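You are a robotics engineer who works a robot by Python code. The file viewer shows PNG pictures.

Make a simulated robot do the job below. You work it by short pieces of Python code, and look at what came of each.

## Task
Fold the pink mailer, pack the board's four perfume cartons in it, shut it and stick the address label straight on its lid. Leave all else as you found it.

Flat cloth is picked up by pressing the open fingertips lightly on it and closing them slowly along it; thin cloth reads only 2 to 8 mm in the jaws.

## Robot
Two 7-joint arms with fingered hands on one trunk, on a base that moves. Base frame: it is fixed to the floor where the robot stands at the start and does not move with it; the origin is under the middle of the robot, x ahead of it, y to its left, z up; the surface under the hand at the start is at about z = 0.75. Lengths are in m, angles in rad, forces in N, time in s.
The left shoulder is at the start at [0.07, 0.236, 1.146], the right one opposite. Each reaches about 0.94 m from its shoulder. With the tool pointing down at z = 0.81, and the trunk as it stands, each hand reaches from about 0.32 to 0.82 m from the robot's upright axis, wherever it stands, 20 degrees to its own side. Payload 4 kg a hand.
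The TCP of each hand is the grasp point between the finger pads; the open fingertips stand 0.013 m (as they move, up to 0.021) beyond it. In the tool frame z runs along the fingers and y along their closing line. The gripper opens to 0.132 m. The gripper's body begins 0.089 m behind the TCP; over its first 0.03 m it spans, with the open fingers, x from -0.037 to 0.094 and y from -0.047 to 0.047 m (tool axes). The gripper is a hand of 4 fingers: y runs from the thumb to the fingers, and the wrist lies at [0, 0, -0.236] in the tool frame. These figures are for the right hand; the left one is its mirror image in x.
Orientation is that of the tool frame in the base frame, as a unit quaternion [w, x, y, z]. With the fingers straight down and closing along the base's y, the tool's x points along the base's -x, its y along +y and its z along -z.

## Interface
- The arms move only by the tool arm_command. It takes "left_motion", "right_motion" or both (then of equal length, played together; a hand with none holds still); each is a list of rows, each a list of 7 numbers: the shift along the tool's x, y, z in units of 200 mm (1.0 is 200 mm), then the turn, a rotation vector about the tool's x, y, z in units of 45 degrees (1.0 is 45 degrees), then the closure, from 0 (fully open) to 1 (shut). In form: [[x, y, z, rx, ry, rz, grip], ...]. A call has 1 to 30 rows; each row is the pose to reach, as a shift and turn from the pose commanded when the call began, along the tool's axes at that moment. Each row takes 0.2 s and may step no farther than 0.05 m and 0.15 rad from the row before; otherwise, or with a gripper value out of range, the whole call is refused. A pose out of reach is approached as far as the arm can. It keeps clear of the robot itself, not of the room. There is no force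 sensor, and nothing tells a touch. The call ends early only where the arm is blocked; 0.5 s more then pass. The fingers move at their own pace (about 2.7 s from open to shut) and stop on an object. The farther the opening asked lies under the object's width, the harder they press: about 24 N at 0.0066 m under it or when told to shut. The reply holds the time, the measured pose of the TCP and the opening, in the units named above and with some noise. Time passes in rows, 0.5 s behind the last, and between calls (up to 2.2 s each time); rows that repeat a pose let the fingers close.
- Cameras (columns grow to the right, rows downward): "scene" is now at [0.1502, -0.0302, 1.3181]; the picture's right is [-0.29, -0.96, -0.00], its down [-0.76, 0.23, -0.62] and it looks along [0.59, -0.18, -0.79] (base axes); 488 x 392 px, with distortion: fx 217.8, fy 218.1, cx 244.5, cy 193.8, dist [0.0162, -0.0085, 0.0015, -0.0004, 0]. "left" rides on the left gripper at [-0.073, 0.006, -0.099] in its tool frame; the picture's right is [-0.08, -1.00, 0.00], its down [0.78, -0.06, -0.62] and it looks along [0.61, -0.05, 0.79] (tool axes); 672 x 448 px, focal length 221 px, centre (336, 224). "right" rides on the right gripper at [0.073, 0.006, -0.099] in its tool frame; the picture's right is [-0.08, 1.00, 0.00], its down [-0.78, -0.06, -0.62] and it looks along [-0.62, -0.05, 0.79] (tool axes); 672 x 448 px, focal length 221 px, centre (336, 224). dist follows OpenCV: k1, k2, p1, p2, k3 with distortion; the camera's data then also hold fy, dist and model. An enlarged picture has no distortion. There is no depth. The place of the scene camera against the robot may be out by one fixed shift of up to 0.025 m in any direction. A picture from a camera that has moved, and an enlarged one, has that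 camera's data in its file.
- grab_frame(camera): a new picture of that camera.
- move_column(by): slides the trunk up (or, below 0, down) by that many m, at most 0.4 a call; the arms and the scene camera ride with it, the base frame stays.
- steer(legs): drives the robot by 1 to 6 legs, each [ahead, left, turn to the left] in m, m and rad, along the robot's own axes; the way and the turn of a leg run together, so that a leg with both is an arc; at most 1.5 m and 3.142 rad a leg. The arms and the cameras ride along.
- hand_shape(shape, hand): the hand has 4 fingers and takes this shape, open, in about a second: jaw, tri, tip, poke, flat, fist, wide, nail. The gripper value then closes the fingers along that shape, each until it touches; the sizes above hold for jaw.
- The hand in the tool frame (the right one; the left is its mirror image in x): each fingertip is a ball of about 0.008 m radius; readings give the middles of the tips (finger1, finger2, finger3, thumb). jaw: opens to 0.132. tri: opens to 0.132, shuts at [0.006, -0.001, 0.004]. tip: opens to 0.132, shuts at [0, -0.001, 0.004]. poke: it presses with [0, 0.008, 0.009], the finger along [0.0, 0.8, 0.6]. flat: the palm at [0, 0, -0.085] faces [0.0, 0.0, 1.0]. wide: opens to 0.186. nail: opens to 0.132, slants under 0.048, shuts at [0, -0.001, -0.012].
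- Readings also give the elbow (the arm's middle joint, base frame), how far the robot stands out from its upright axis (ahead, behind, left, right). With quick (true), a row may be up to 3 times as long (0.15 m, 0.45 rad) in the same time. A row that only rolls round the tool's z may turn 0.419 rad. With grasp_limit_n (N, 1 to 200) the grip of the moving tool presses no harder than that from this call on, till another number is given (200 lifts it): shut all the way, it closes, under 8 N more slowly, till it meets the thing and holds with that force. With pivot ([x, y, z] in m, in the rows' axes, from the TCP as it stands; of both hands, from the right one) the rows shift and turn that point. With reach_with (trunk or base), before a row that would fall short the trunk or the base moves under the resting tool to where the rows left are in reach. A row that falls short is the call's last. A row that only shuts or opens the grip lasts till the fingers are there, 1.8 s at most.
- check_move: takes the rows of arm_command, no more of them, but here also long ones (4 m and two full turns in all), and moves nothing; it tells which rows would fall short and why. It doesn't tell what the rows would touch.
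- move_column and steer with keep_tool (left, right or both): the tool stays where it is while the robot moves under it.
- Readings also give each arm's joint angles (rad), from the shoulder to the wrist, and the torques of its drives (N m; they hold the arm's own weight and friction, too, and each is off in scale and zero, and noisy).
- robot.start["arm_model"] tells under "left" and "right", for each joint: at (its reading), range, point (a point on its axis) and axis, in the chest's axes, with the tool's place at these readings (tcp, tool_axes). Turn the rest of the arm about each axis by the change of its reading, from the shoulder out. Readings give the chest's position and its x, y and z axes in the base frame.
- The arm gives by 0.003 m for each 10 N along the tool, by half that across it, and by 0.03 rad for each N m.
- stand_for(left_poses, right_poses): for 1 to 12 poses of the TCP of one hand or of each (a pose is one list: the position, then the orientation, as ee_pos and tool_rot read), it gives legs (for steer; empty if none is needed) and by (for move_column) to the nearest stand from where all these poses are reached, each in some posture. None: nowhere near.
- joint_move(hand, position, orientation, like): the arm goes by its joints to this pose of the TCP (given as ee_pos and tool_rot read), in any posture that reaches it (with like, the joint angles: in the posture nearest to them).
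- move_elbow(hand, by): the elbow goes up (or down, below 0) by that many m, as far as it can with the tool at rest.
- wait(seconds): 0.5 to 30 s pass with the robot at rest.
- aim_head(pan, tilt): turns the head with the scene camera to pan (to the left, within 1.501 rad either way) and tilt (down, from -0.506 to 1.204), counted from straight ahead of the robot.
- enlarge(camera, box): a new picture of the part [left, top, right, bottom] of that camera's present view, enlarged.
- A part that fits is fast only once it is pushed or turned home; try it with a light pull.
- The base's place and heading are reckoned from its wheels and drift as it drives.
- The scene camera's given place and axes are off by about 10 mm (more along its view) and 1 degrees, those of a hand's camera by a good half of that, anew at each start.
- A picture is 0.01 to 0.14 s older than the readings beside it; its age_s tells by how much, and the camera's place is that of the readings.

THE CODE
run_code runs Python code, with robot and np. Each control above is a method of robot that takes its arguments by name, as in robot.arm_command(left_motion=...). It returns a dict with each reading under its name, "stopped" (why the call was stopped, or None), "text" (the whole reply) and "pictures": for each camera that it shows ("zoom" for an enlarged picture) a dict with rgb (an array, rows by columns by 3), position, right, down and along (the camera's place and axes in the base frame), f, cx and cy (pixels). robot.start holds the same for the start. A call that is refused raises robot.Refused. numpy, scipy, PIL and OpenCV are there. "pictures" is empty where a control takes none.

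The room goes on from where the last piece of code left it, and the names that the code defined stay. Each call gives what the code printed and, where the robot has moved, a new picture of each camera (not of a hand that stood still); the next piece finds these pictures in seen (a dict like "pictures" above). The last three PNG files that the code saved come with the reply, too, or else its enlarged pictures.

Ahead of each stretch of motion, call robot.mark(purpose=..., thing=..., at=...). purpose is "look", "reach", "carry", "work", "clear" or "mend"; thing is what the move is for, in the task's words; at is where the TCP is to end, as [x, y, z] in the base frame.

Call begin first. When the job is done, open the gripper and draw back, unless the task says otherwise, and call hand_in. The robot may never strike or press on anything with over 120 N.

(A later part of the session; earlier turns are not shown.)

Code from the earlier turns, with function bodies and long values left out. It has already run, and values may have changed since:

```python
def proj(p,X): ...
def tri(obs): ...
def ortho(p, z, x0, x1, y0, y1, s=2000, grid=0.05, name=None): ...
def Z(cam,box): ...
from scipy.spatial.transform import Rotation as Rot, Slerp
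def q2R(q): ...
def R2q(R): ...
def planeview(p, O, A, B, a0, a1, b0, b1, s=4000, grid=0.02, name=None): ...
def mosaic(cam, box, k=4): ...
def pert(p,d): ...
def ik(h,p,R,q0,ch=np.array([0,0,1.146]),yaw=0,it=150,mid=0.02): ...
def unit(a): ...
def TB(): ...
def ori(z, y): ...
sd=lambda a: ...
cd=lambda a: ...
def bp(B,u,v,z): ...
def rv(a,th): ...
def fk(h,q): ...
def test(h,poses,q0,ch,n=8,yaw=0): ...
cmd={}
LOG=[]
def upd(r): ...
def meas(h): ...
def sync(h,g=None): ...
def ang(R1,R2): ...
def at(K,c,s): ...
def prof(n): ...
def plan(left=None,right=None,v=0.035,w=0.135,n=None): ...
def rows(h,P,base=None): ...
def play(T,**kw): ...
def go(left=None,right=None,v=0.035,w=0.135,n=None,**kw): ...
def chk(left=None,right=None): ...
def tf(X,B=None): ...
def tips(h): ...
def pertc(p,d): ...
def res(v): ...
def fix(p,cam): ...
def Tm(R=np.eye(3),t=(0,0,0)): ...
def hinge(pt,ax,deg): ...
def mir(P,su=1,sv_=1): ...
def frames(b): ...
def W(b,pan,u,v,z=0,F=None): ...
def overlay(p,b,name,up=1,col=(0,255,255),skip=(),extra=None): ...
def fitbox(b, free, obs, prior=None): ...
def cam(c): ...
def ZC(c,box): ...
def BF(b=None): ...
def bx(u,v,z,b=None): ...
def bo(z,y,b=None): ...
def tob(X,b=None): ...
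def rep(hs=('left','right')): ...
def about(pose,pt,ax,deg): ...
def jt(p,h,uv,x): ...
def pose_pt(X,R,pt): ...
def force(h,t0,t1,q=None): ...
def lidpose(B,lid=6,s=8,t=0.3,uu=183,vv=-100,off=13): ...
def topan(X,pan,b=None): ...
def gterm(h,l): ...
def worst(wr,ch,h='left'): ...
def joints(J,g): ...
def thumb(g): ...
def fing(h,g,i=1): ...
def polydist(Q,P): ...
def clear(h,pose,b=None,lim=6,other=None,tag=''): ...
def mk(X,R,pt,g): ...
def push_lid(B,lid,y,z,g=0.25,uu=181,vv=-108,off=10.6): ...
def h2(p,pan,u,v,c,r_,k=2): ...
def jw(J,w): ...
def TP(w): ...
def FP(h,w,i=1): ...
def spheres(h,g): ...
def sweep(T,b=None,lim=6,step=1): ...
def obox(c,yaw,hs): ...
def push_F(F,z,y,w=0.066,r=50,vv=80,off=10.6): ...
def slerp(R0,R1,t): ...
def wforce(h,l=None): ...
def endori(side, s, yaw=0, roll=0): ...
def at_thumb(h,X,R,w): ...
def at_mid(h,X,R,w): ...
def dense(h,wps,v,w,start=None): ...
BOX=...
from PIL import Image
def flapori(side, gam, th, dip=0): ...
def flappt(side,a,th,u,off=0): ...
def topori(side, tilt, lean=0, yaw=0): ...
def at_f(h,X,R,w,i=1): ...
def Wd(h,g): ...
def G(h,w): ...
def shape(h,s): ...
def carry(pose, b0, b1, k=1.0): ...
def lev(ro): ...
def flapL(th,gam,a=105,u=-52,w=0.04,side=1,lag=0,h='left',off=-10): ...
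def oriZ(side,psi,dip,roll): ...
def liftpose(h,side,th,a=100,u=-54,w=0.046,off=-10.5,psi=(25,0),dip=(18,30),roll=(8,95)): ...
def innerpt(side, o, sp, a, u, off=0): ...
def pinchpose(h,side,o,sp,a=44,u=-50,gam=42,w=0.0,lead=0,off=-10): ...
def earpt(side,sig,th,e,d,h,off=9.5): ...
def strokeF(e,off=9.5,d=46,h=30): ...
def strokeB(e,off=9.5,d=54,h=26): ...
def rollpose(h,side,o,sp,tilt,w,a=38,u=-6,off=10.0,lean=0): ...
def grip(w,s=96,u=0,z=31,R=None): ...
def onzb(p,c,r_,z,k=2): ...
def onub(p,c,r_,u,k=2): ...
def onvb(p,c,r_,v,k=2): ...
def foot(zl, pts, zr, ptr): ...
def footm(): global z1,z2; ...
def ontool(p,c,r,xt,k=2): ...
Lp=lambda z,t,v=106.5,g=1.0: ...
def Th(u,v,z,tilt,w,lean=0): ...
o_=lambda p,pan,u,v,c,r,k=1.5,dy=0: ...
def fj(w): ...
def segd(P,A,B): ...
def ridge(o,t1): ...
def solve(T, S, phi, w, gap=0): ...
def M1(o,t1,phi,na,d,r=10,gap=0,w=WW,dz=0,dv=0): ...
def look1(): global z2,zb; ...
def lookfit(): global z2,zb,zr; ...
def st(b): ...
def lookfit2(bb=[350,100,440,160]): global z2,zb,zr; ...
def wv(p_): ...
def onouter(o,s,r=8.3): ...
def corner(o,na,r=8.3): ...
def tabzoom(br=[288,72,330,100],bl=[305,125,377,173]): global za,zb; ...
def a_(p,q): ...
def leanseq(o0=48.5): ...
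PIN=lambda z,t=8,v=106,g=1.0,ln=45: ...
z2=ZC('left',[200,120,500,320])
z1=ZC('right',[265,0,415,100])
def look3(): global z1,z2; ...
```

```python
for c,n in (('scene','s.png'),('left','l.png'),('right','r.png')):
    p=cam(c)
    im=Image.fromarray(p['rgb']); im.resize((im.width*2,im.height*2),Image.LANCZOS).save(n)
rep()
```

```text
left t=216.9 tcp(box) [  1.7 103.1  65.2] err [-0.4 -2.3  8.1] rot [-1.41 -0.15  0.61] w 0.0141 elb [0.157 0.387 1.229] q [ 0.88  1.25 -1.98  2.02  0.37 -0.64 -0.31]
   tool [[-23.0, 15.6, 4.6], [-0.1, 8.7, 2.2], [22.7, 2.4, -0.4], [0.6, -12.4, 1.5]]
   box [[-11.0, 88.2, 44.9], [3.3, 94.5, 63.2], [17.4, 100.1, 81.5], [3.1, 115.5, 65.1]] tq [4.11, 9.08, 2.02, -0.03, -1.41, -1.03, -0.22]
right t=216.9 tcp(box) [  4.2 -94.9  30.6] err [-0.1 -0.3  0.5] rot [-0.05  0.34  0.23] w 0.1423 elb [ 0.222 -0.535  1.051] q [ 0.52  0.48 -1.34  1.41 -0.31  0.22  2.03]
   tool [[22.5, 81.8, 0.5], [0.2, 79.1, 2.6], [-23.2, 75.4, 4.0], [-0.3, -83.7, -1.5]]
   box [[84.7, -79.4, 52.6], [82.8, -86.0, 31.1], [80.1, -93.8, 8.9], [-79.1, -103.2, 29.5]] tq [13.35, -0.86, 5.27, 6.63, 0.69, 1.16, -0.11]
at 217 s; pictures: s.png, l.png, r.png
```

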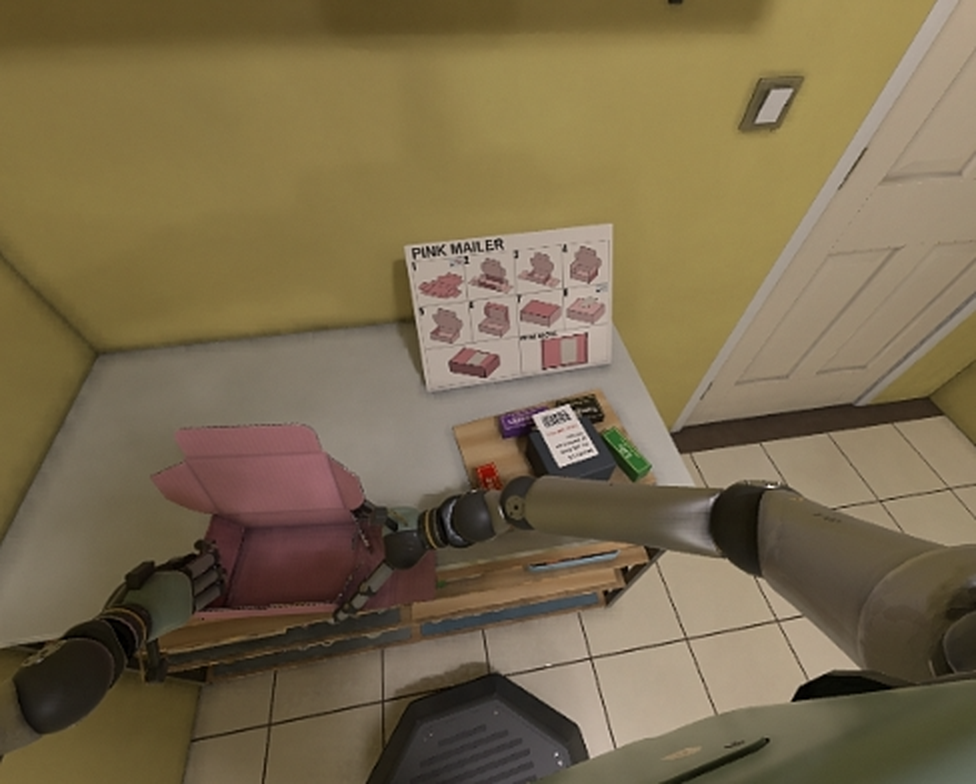

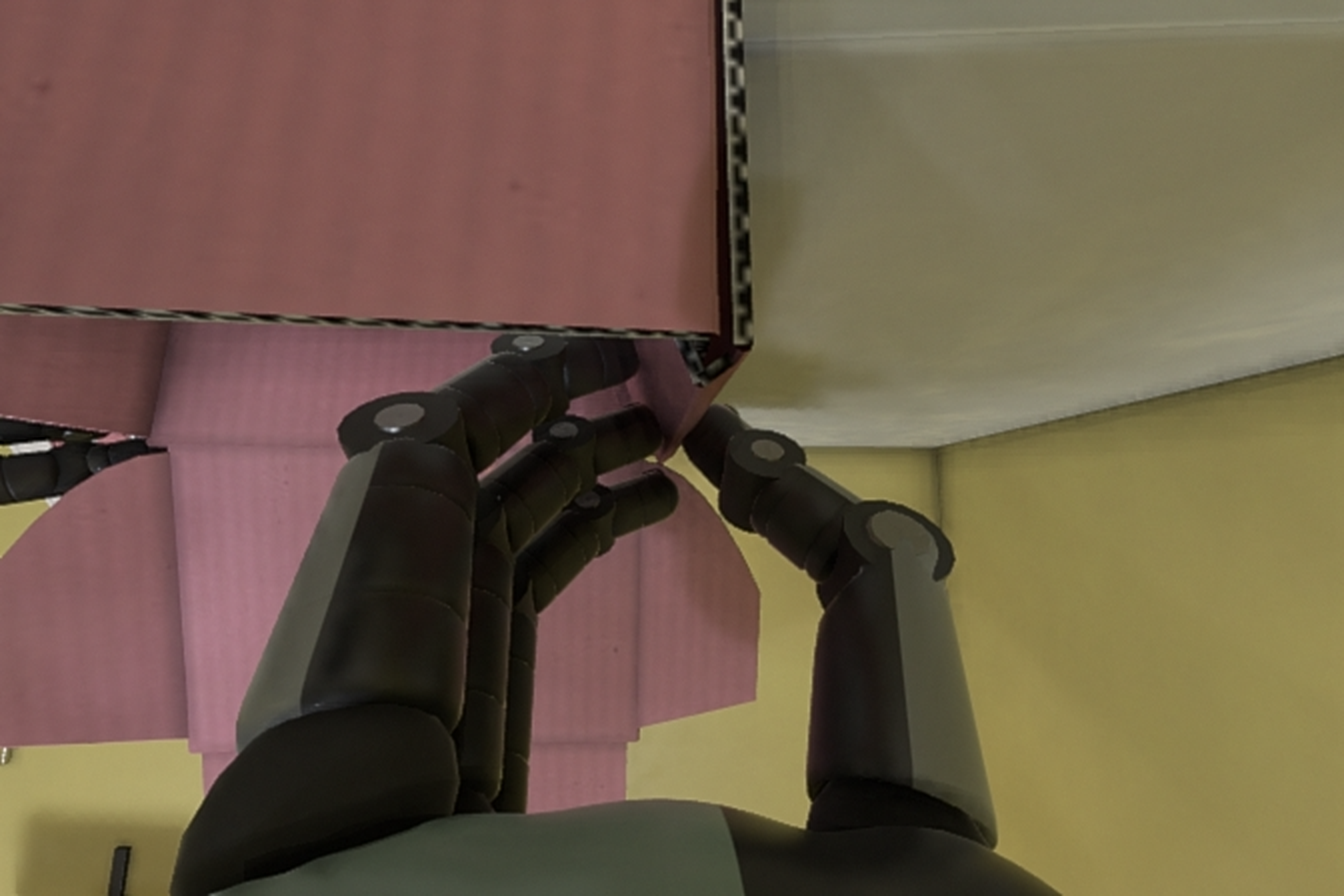

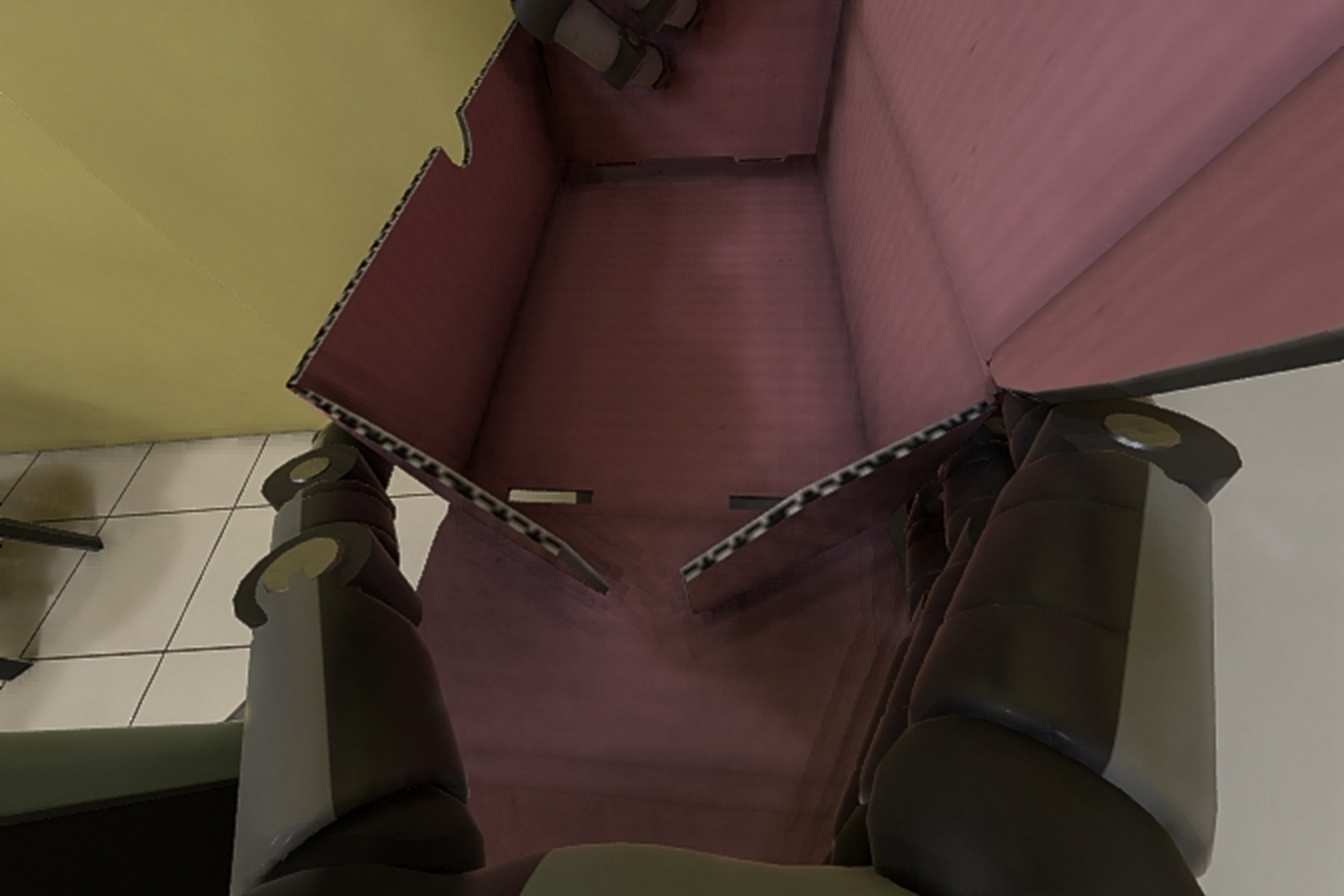

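```python
robot.mark(purpose='work',thing='pink mailer: left side wall',at=[float(x) for x in PIN(55,-4,105.5)[0]])
r=go(left=[PIN(54.5,-4,105.5)],n=2,grasp_limit_n=9)
rep(['left']); look3()
```

```text
left t=217.8 tcp(box) [  1.4 103.3  64.8] err [-0.6 -2.   8.2] rot [-1.22 -0.04  0.44] w 0.0134 elb [0.157 0.387 1.229] q [ 0.88  1.25 -1.98  2.02  0.38 -0.64 -0.31]
   tool [[-22.5, 17.1, 4.6], [0.0, 10.1, 3.0], [23.2, 8.0, 3.7], [0.7, -13.6, 1.6]]
   box [[-11.0, 87.1, 44.8], [3.7, 93.3, 62.2], [20.5, 94.8, 78.2], [3.0, 116.9, 64.8]] tq [4.9, 8.53, 2.29, 0.38, -1.05, -0.94, -0.08]
at 218 s; pictures: scene, l.png, r.png
```

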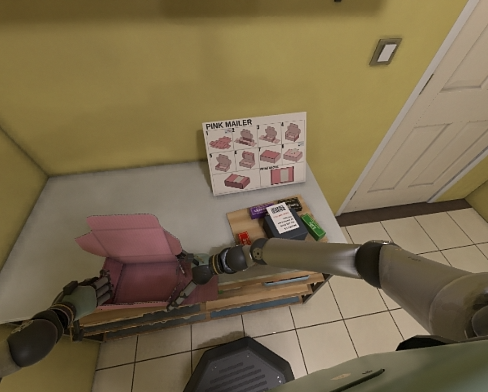

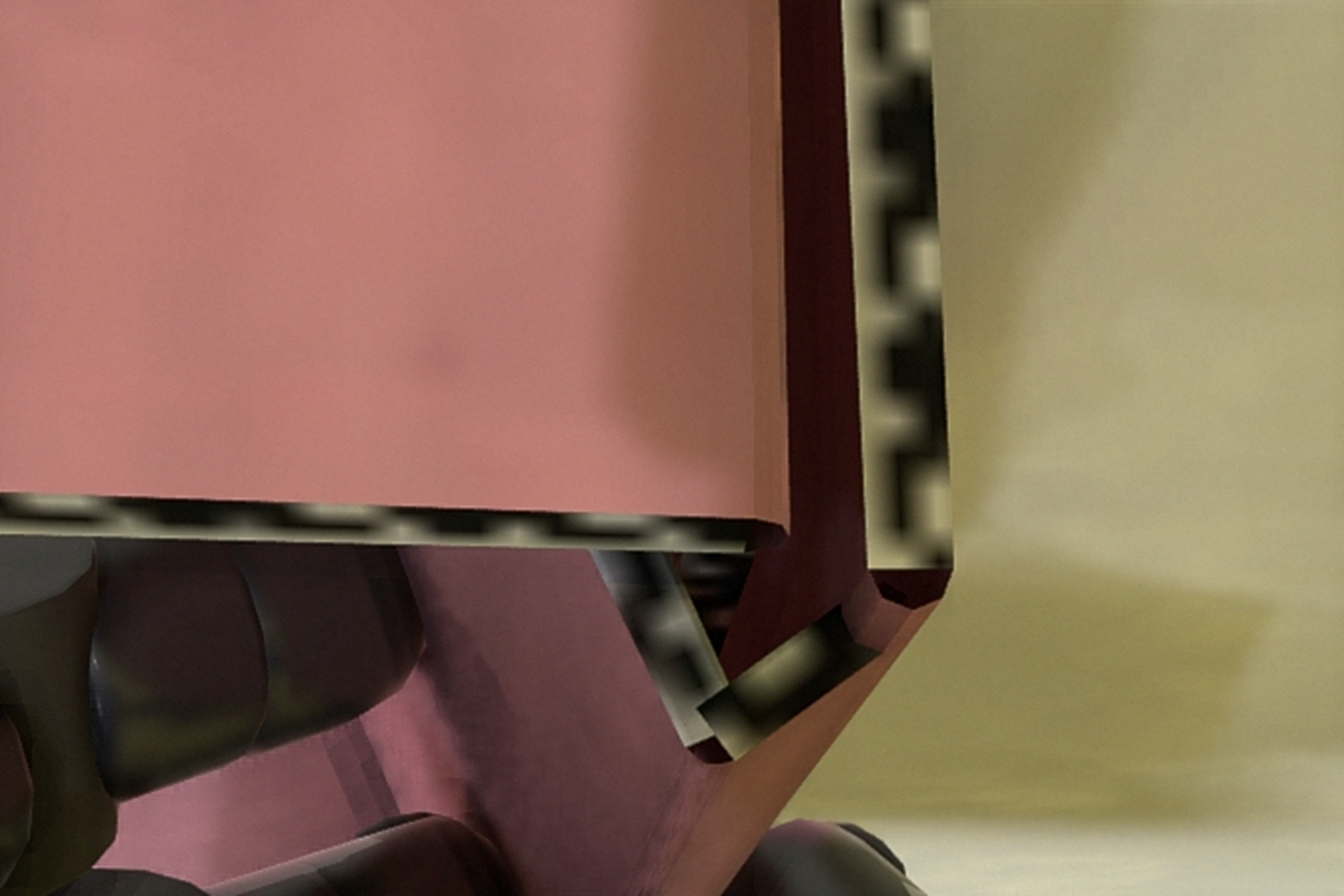

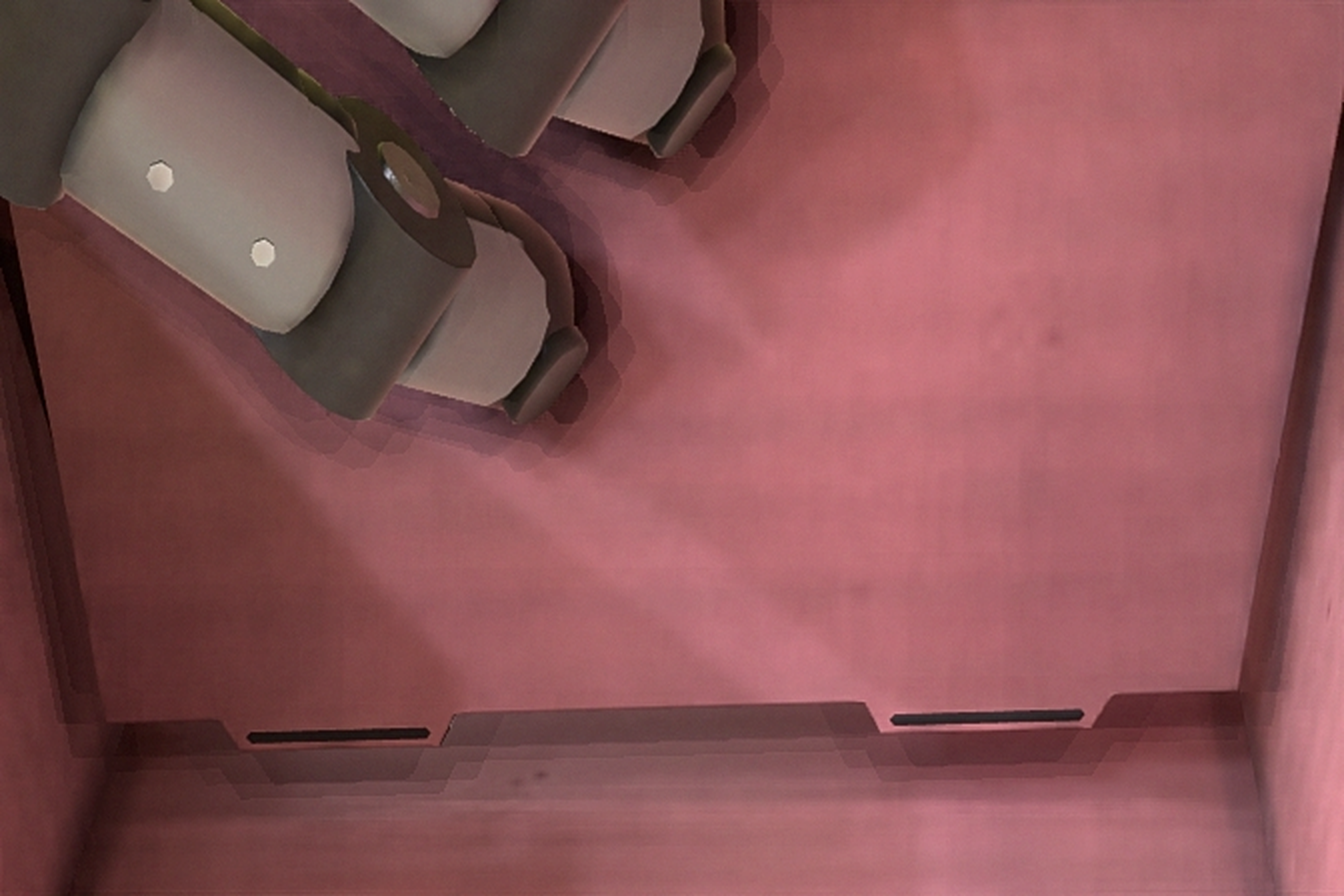

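```python
print(len(LOG))
for L in LOG[-14:]:
    p=np.array(L['left_ee_pos']);R=q2R(L['left_tool_rot'])
    print('%.1f'%L['time'],np.round(tob(p),1),'w',L['left_grip_width'],np.round(L['left_joint angles'],2),L['left_joint torques'],np.round(np.array(L['left_fingertips'])*1000,1).tolist())
print([ (j['range']) for j in robot.start['arm_model']['left']['joints']] if 'joints' in robot.start['arm_model']['left'] else robot.start['arm_model']['left'])
print(r['text'])
```

```text
93
193.6 [-17.5  65.5  80.6] w 0.0596 [ 1.52  0.95 -2.13  1.96 -0.92 -0.3   0.73] [13.74, 2.03, 6.82, 2.34, 0.31, 0.8, 0.24] [[-23.0, 39.2, 4.5], [0.5, 39.1, 4.5], [22.9, 39.2, 5.7], [0.2, -37.4, 2.2]]
195.6 [-16.7  67.2  76.4] w 0.0681 [ 1.52  0.92 -2.13  1.95 -0.93 -0.33  0.74] [9.41, -1.16, 5.11, 3.48, 1.9, 1.75, 0.31] [[-23.0, 39.2, 4.5], [0.5, 39.1, 4.5], [22.9, 39.2, 5.7], [-0.6, -47.9, 2.9]]
196.5 [-16.6  66.6  79.2] w 0.0634 [ 1.52  0.92 -2.13  1.96 -0.94 -0.32  0.74] [10.41, -1.08, 6.08, 3.88, 2.38, 2.23, 0.3] [[-23.0, 39.2, 4.5], [0.5, 39.1, 4.5], [22.9, 39.2, 5.7], [0.2, -41.6, 2.6]]
198.1 [-16.6  57.3  76.2] w 0.0627 [ 1.5   0.9  -2.13  1.95 -0.92 -0.33  0.76] [5.23, -2.38, 2.93, 1.93, 3.07, 2.17, 0.23] [[-22.4, 39.6, 5.2], [0.5, 39.1, 4.5], [22.9, 39.2, 5.7], [0.2, -41.6, 2.6]]
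200.0 [-11.9 138.4  75.7] w 0.0487 [ 1.44  1.06 -2.1   1.47 -0.8   0.48  0.25] [17.81, 2.22, 9.6, 0.43, 0.3, 0.58, 0.22] [[-22.9, 34.1, 6.3], [-0.4, 33.9, 5.2], [22.7, 34.2, 4.9], [-0.4, -34.0, 4.4]]
203.2 [-9.3 97.4 25.6] w 0.0189 [ 1.43  0.75 -2.17  1.72 -0.98 -0.3   0.74] [18.04, 0.65, 8.02, 2.22, 0.24, 0.51, 0.31] [[-23.0, 16.4, 4.7], [0.2, 18.2, 5.2], [22.9, 17.4, 5.8], [0.2, -21.5, 3.6]]
204.4 [-10.9 103.4  21. ] w 0.0129 [ 1.43  0.73 -2.18  1.71 -1.01 -0.33  0.76] [17.86, 2.65, 6.7, 0.67, -0.17, -0.32, 0.23] [[-22.9, 10.9, 4.3], [-0.2, 10.1, 3.3], [23.1, 10.1, 3.4], [-0.2, -12.1, 2.0]]
206.1 [-9.  99.6 18.7] w 0.0233 [ 1.41  0.7  -2.18  1.7  -1.03 -0.36  0.8 ] [20.15, 1.75, 8.89, 2.0, 0.36, 0.11, 0.22] [[-23.6, 14.9, 2.9], [-0.4, 15.0, 3.0], [23.5, 15.5, 2.9], [0.4, -18.2, 1.9]]
208.5 [-11.   90.2  25.4] w 0.0862 [ 1.43  0.84 -2.16  1.72 -0.88 -0.17  0.62] [18.83, 2.55, 8.51, 2.12, 0.02, 0.06, 0.29] [[-23.0, 52.1, 6.4], [-0.5, 52.1, 4.9], [23.4, 52.1, 5.9], [0.0, -61.1, 1.8]]
211.4 [ -5.6 144.   73.8] w 0.0449 [ 1.4   1.02 -2.1   1.34 -0.79  0.66  0.18] [19.56, 3.52, 9.09, 0.12, 0.09, 0.57, 0.27] [[-23.5, 29.6, 5.2], [0.5, 30.8, 4.8], [23.3, 30.8, 5.3], [0.1, -32.3, 4.2]]
214.4 [  0.1 100.   70.2] w 0.0197 [ 0.89  1.33 -1.93  1.97  0.25 -0.3  -0.04] [8.68, 8.79, 6.16, 5.58, 0.83, 1.05, 0.29] [[-22.7, 16.9, 5.4], [0.2, 17.3, 4.9], [23.2, 16.9, 5.4], [-0.6, -22.1, 4.4]]
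215.9 [  1.  105.   66.4] w 0.0137 [ 0.88  1.31 -1.93  1.98  0.28 -0.4  -0.12] [8.64, 10.35, 5.8, 3.12, 0.25, -0.41, -0.01] [[-23.0, 14.4, 5.2], [0.2, 10.3, 3.0], [22.7, 2.4, -0.4], [0.6, -12.4, 1.5]]
216.9 [  1.7 103.1  65.2] w 0.0141 [ 0.88  1.25 -1.98  2.02  0.37 -0.64 -0.31] [4.11, 9.08, 2.02, -0.03, -1.41, -1.03, -0.22] [[-23.0, 15.6, 4.6], [-0.1, 8.7, 2.2], [22.7, 2.4, -0.4], [0.6, -12.4, 1.5]]
217.8 [  1.4 103.3  64.8] w 0.0134 [ 0.88  1.25 -1.98  2.02  0.38 -0.64 -0.31] [4.9, 8.53, 2.29, 0.38, -1.05, -0.94, -0.08] [[-22.5, 17.1, 4.6], [0.0, 10.1, 3.0], [23.2, 8.0, 3.7], [0.7, -13.6, 1.6]]
{'at': [2.16683, 0.10297, -1.84307, 1.43379, -1.46067, 0.61226, -1.85895], 'range': [[-1.15192, 2.96706], [-0.40143, 2.56563], [-2.56563, 2.56563], [0.03491, 2.51327], [-1.46608, 1.46608], [-2.00713, 2.00713], [-3.00197, 3.00197]], 'point': [[0.0663, 0.1636, 0.0003], [0.0663, 0.2369, 0.0002], [0.1519, 0.2477, 0.0587], [0.3589, 0.2428, 0.1899], [0.4797, -0.0119, 0.1837], [0.5232, 0.0008, 0.1196], [0.5235, 0.0007, 0.0646]], 'axis': [[0.0, -1.0, 0.0012], [-0.564, 0.001, 0.8258], [-0.8214, -0.1035, -0.5609], [0.5204, 0.2666, -0.8113], [-0.7818, -0.2334, -0.5782], [-0.2842, 0.9588, -0.0028], [-0.0049, 0.0015, 1.0]], 'slides': [False, False, False, False, False, False, False], 'tcp': [0.5244, 0.0005, -0.1167], 'tool_axes': [[-1.0, 0.0001, -0.0049], [0.0001, 1.0, -0.0015], [0.0049, -0.0015, -1.0]]}
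time: 217.8
left_ee_pos: [0.4578, 0.1409, 0.8174]
left_tool_rot: [0.017, 0.917, -0.104, 0.384]
left_grip_width: 0.0134
left_shape: wide
left_fingertips: [[-0.0225, 0.0171, 0.0046], [0.0, 0.0101, 0.003], [0.0232, 0.008, 0.0037], [0.0007, -0.0136, 0.0016]]
left_joint angles: [0.883, 1.25, -1.977, 2.025, 0.375, -0.639, -0.314]
left_joint torques: [4.9, 8.53, 2.29, 0.38, -1.05, -0.94, -0.08]
left_elbow: [0.1566, 0.3867, 1.2293]
right_ee_pos: [0.4185, -0.0534, 0.7832]
right_tool_rot: [-0.362, 0.621, 0.551, 0.424]
right_grip_width: 0.1423
right_shape: wide
right_fingertips: [[0.0225, 0.0818, 0.0005], [0.0002, 0.0791, 0.0026], [-0.0232, 0.0754, 0.004], [-0.0003, -0.0837, -0.0015]]
right_joint angles: [0.515, 0.475, -1.342, 1.414, -0.307, 0.22, 2.026]
right_joint torques: [12.87, 0.02, 5.23, 7.14, 0.87, 1.12, -0.12]
right_elbow: [0.2216, -0.5349, 1.051]
left joints allow a turn about the tool's z of: [2.793, -3.316]
trunk travel left (down, up): [-0.804, 0.136]
robot x, y, heading: [-0.0098, -0.1666, 0.003]
stands out: [0.522, 0.288, 0.632, 0.445]
chest position: [-0.0097, -0.1687, 1.3257]
chest axes: [[1.0, 0.0012, -0.0007], [-0.0012, 1.0, 0.0], [0.0007, 0.0, 1.0]]
head pan, tilt: [-0.29, 0.904]
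at 218 s; pictures: none, as the robot has not moved
```

```python
def wrench(h,L,L0):
    q=np.array(L[h+'_joint angles']); pp,RR,P,A=fk(h,q)
    Rc=np.array(L['chest axes']).T
    J=np.vstack([np.cross(A,pp-P).T,A.T])
    dt=np.array(L[h+'_joint torques'])-np.array(L0[h+'_joint torques'])
    wts=np.array([1/1.0,1/1.0,1/0.7,1/0.7,1/0.3,1/0.3,1/0.1])
    x=np.linalg.lstsq(J.T*wts[:,None],-dt*wts,rcond=None)[0]
    Rb=(TB()@BF(BOX)).T@Rc
    F,T=Rb@x[:3],Rb@x[3:]
    x2=np.linalg.lstsq(J[:3].T*wts[:,None],-dt*wts,rcond=None)[0]
    return np.round(F,1),np.round(T,2),np.round(Rb@x2,1),np.round(J[:3].T@x2+dt,2)
L0=LOG[-4]
for L in LOG[-3:]: print(wrench('left',L,L0))
print('thumb press', wrench('left',LOG[-11],LOG[-14]))
zc=ZC('scene',[50,250,150,330]); Image.fromarray(np.clip(zc['rgb']*1.5,0,255).astype(np.uint8)).resize((976,784),Image.LANCZOS).save('s.png')
zc=ZC('right',[220,0,430,140]); Image.fromarray(np.clip(zc['rgb']*1.8,0,255).astype(np.uint8)).resize((1344,896),Image.LANCZOS).save('r.png')
zc=ZC('left',[150,140,450,340]); Image.fromarray(np.clip(zc['rgb']*2.2,0,255).astype(np.uint8)).resize((1344,896),Image.LANCZOS).save('l.png')
```

```text
(array([-2.2, -2.1,  1.7]), array([-0.79, -0.96, -0.24]), array([-1.6, -3.9,  4.8]), array([ 0.62, -0.22,  0.35,  0.62, -0.23, -0.35, -0.3 ]))
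(array([-4.2, -0.9, 18.6]), array([-1.44,  0.43, -0.71]), array([-4.3, -4.9, 18.1]), array([ 0.02, -1.04,  0.14,  0.46, -0.01, -0.44, -0.51]))
(array([-4.6,  0.2, 18.4]), array([-1.55,  0.66, -1.  ]), array([-4.6, -4.6, 16.9]), array([ 0.19, -1.38, -0.17,  0.48,  0.08, -0.51, -0.37]))
thumb press (array([-8.3,  7.8, 31.4]), array([ 0.57, -0.46,  0.07]), array([-6.9,  9.3, 31.2]), array([ 0.8 ,  0.09, -0.36, -0.49,  0.07,  0.27, -0.01]))
at 218 s; pictures: s.png, r.png, l.png
```

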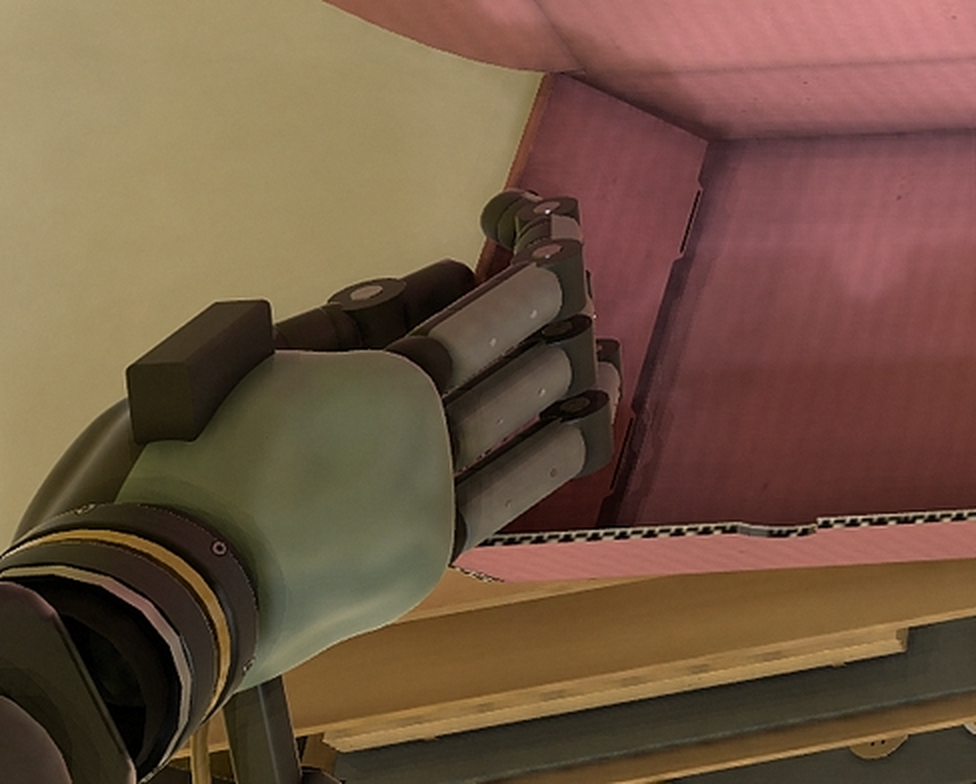

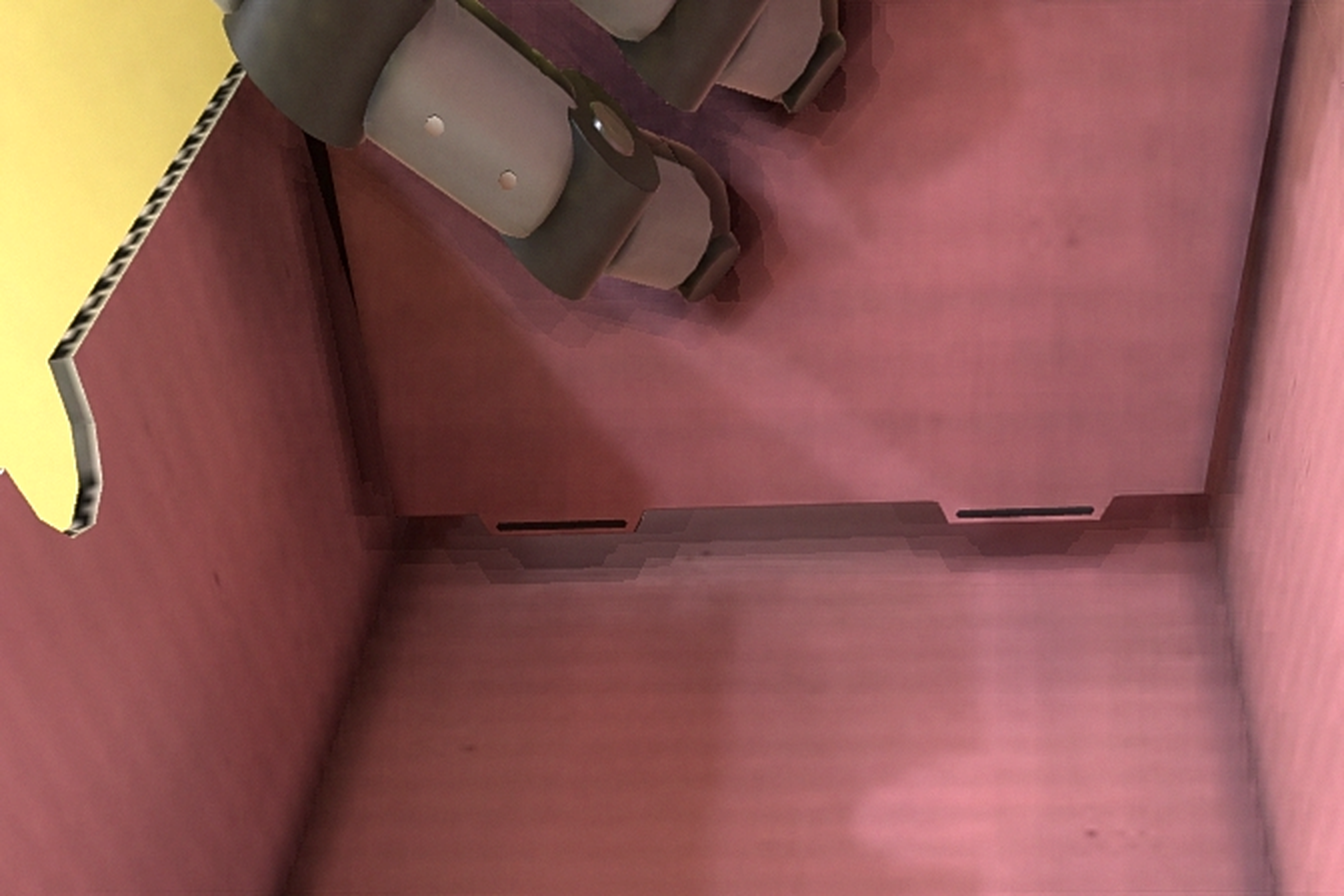

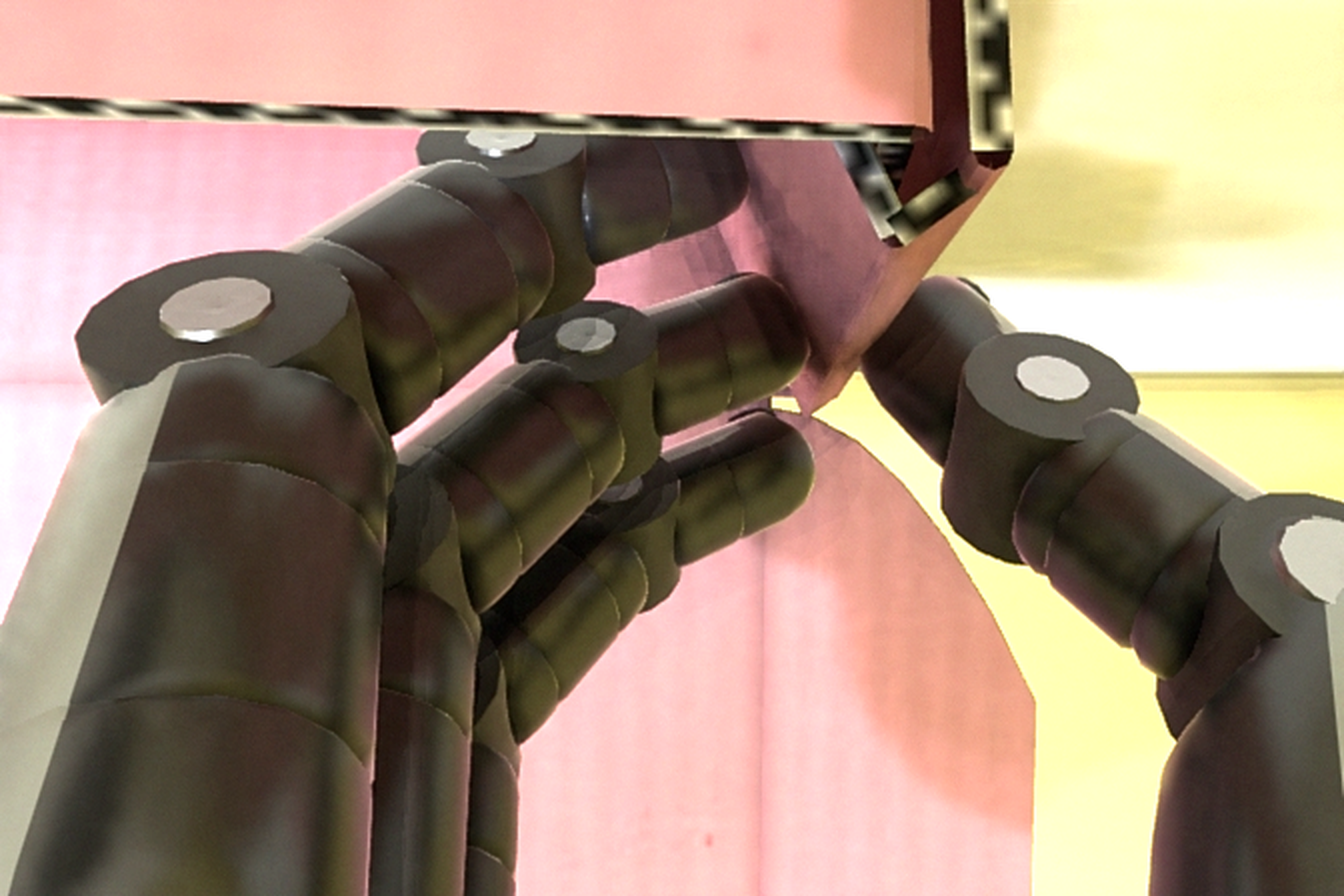

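```python
def rolled(pose,dt,dl,piv):
    p=about(pose,piv,ub_,dt)
    ax=p[1][:,1]
    return about(p,p[0]+p[1]@np.array([0,0,0.002]),ax,dl)
ub_=bx(1000,0,0)-bx(0,0,0); vb_=bx(0,1000,0)-bx(0,0,0)
c0=tuple(cmd['left']); off=c0[0]-meas('left')[0]
piv=bx(3,108.5,64.5)+off
def ang(R):
    z=BF(BOX).T@TB().T@R[:,2]; y=BF(BOX).T@TB().T@R[:,1]
    return np.round([np.degrees(np.arctan2(y[2],-y[1])),np.degrees(np.arcsin(z[0]))],1)
for dt,dl in ((16,4),(16,-4),(-16,4)):
    p=rolled(c0,dt,dl,piv); print(dt,dl,ang(p[1]),np.round(tob(p[0]),1))
print(ang(c0[1]),np.round(tob(c0[0]),1))
```

```text
16 4 [-20.  49.] [  1.8 105.5  55.1]
16 -4 [-20.  41.] [  2.  105.4  55.3]
-16 4 [12. 49.] [  1.8 105.6  57.9]
[-4. 45.] [  1.9 105.4  56.6]
at 218 s; pictures: none, as the robot has not moved
```

```python
p=rolled(c0,16,-4,piv)
robot.mark(purpose='work',thing='pink mailer: left side wall',at=[float(x) for x in p[0]])
r=go(left=[p],n=6,grasp_limit_n=200)
rep(['left']); print(wrench('left',LOG[-1],L0)); look3()
```

```text
Traceback (most recent call last):
  File "code208", line 3, in <module>
    r=go(left=[p],n=6,grasp_limit_n=200)
  File "code17", line 46, in go
    def go(left=None,right=None,v=0.035,w=0.135,n=None,**kw): return play(plan(left,right,v,w,n),**kw)
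                                                                          ~~~~^^^^^^^^^^^^^^^^^^
  File "code17", line 31, in plan
    D={h:dense(h,x,v,w) for h,x in(('left',left),('right',right)) if x}
         ~~~~~^^^^^^^^^
  File "code62", line 9, in dense
    c.append(c[-1]+max(np.linalg.norm(p-p0)/vv,ang(R0,R)/w,abs(g-g0)*WMAX[h]/0.0102,1e-3)); K.append((p,R,g))
                                               ~~~^^^^^^
TypeError: ang() takes 1 positional argument but 2 were given
at 218 s; pictures: none, as the robot has not moved
```

```python
tl_=ang
def ang(R0,R): return float(np.linalg.norm(Rot.from_matrix(R@R0.T).as_rotvec()))
r=go(left=[p],n=6,grasp_limit_n=200)
rep(['left']); print(wrench('left',LOG[-1],L0)); look3()
```

```text
left t=219.6 tcp(box) [  1.6 101.8  63.1] err [-0.8 -3.6  7.8] rot [-1.01 -0.26  0.66] w 0.0114 elb [0.186 0.37  1.206] q [ 0.87  1.13 -1.99  2.05  0.5  -0.99 -0.59]
   tool [[-22.7, 14.9, 4.6], [0.0, 10.1, 3.0], [23.0, 2.1, 0.0], [0.0, -10.3, 1.3]]
   box [[-12.3, 93.5, 40.8], [3.7, 93.0, 57.7], [18.9, 95.1, 76.8], [2.3, 111.9, 65.5]] tq [5.23, 9.06, 1.49, 1.14, -1.3, -0.6, -0.13]
(array([-4.3, -0.8, 15.4]), array([-1.17, -0.92, -0.82]), array([-1.2, -4.5, 15.7]), array([ 1.73, -1.52, -0.09,  0.22, -0.32, -0.52, -0.42]))
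at 220 s; pictures: scene, left, l.png, r.png
```

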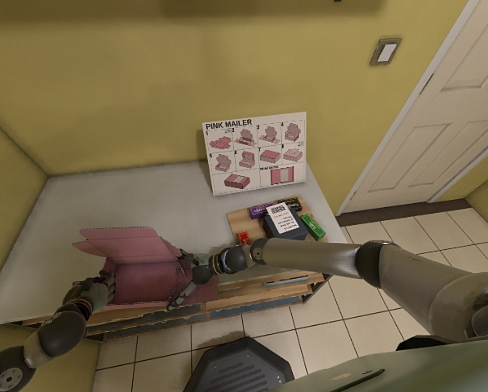

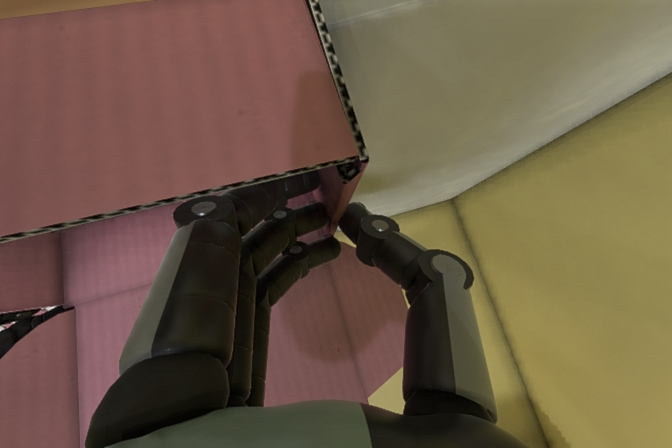

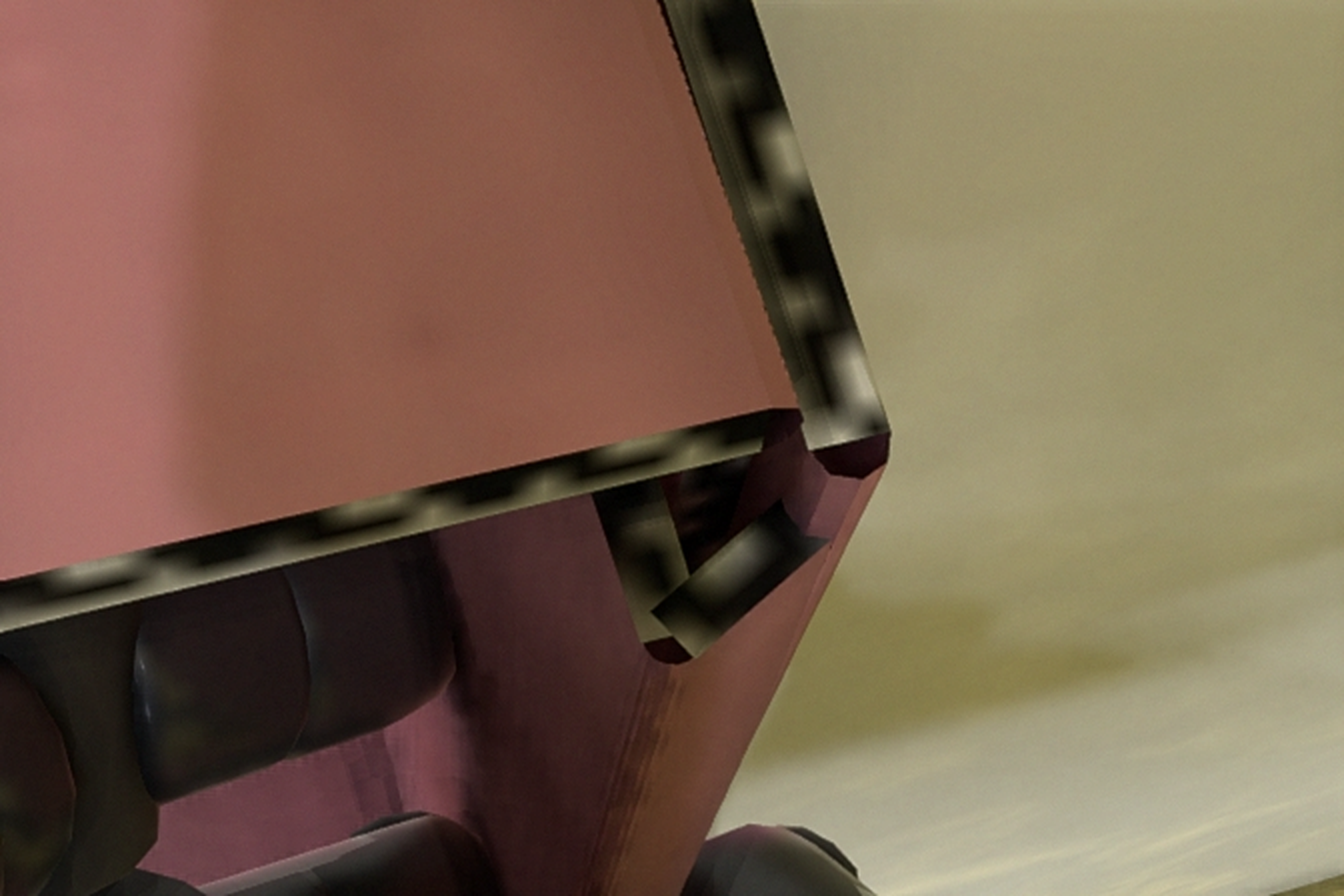

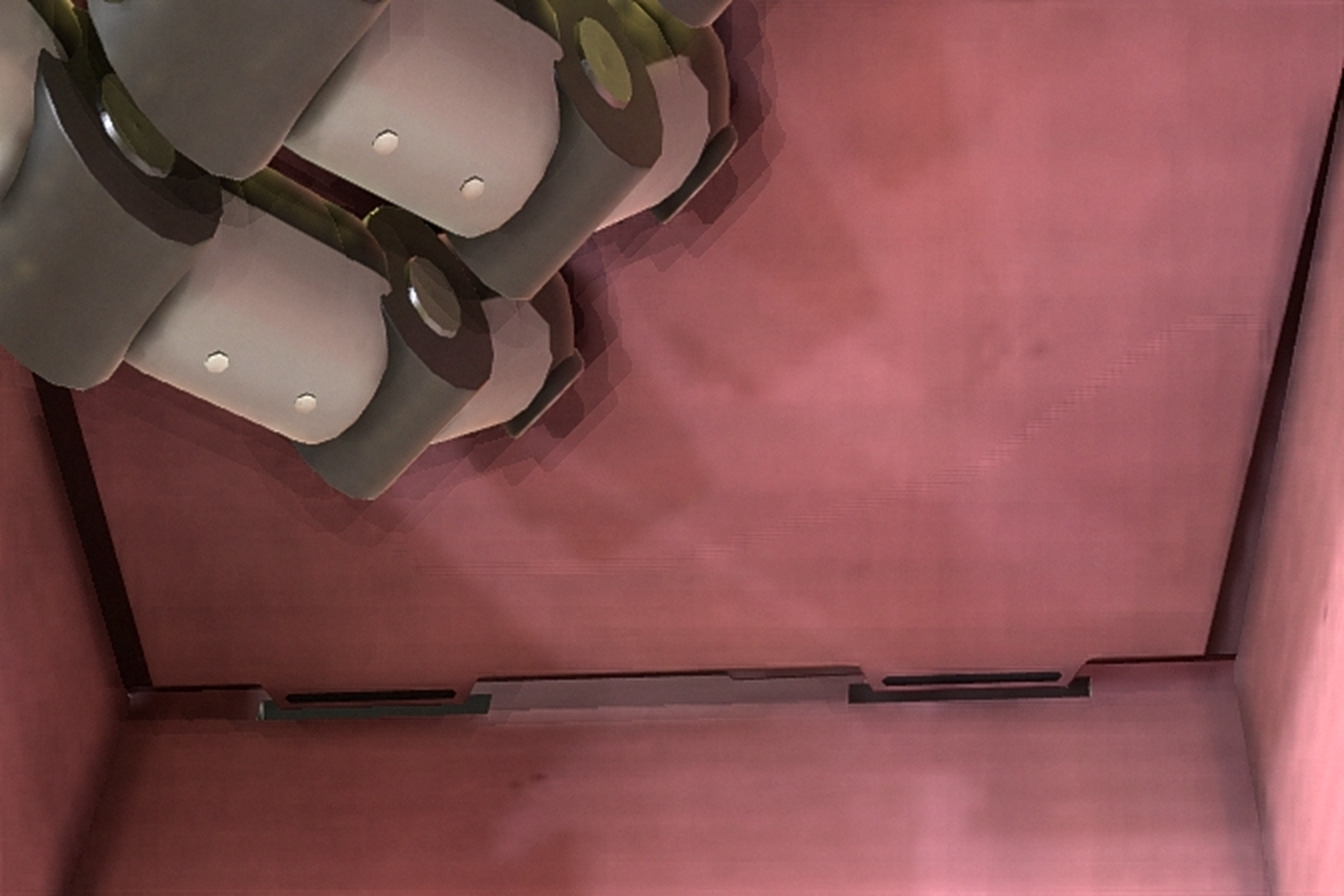

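```python
c0=tuple(cmd['left']); off=c0[0]-meas('left')[0]
piv=bx(2.3,105,63.5)+off
p=rolled(c0,13,-3,piv); print(tl_(p[1]),np.round(tob(p[0]),1))
robot.mark(purpose='work',thing='pink mailer: left side wall',at=[float(x) for x in p[0]])
r=go(left=[p],n=5)
rep(['left']); print(wrench('left',LOG[-1],L0)); look3()
```

```text
[-33.  38.] [  2.1 105.6  54.6]
left t=221.2 tcp(box) [  1.8 100.4  61.9] err [-0.8 -5.1  7.3] rot [-1.74 -0.16  0.69] w 0.0108 elb [0.236 0.33  1.18 ] q [ 0.96  0.94 -2.2   2.01  0.88 -1.26 -0.91]
   tool [[-22.9, 16.4, 5.7], [0.3, 9.0, 3.4], [23.0, 2.1, 0.0], [0.4, -10.5, 3.0]]
   box [[-12.6, 95.9, 37.4], [4.2, 94.0, 55.1], [19.9, 91.5, 73.0], [3.8, 110.5, 65.6]] tq [4.6, 10.42, -0.42, -0.04, -1.04, -2.06, -0.2]
(array([ 0.7,  1.9, 20.3]), array([-4.1 ,  1.44, -2.13]), array([ 1.2, -9. , 18.6]), array([ 2.93, -3.18, -0.52, -0.19, -0.38, -0.83, -0.49]))
at 221 s; pictures: scene, left, l.png, r.png
```

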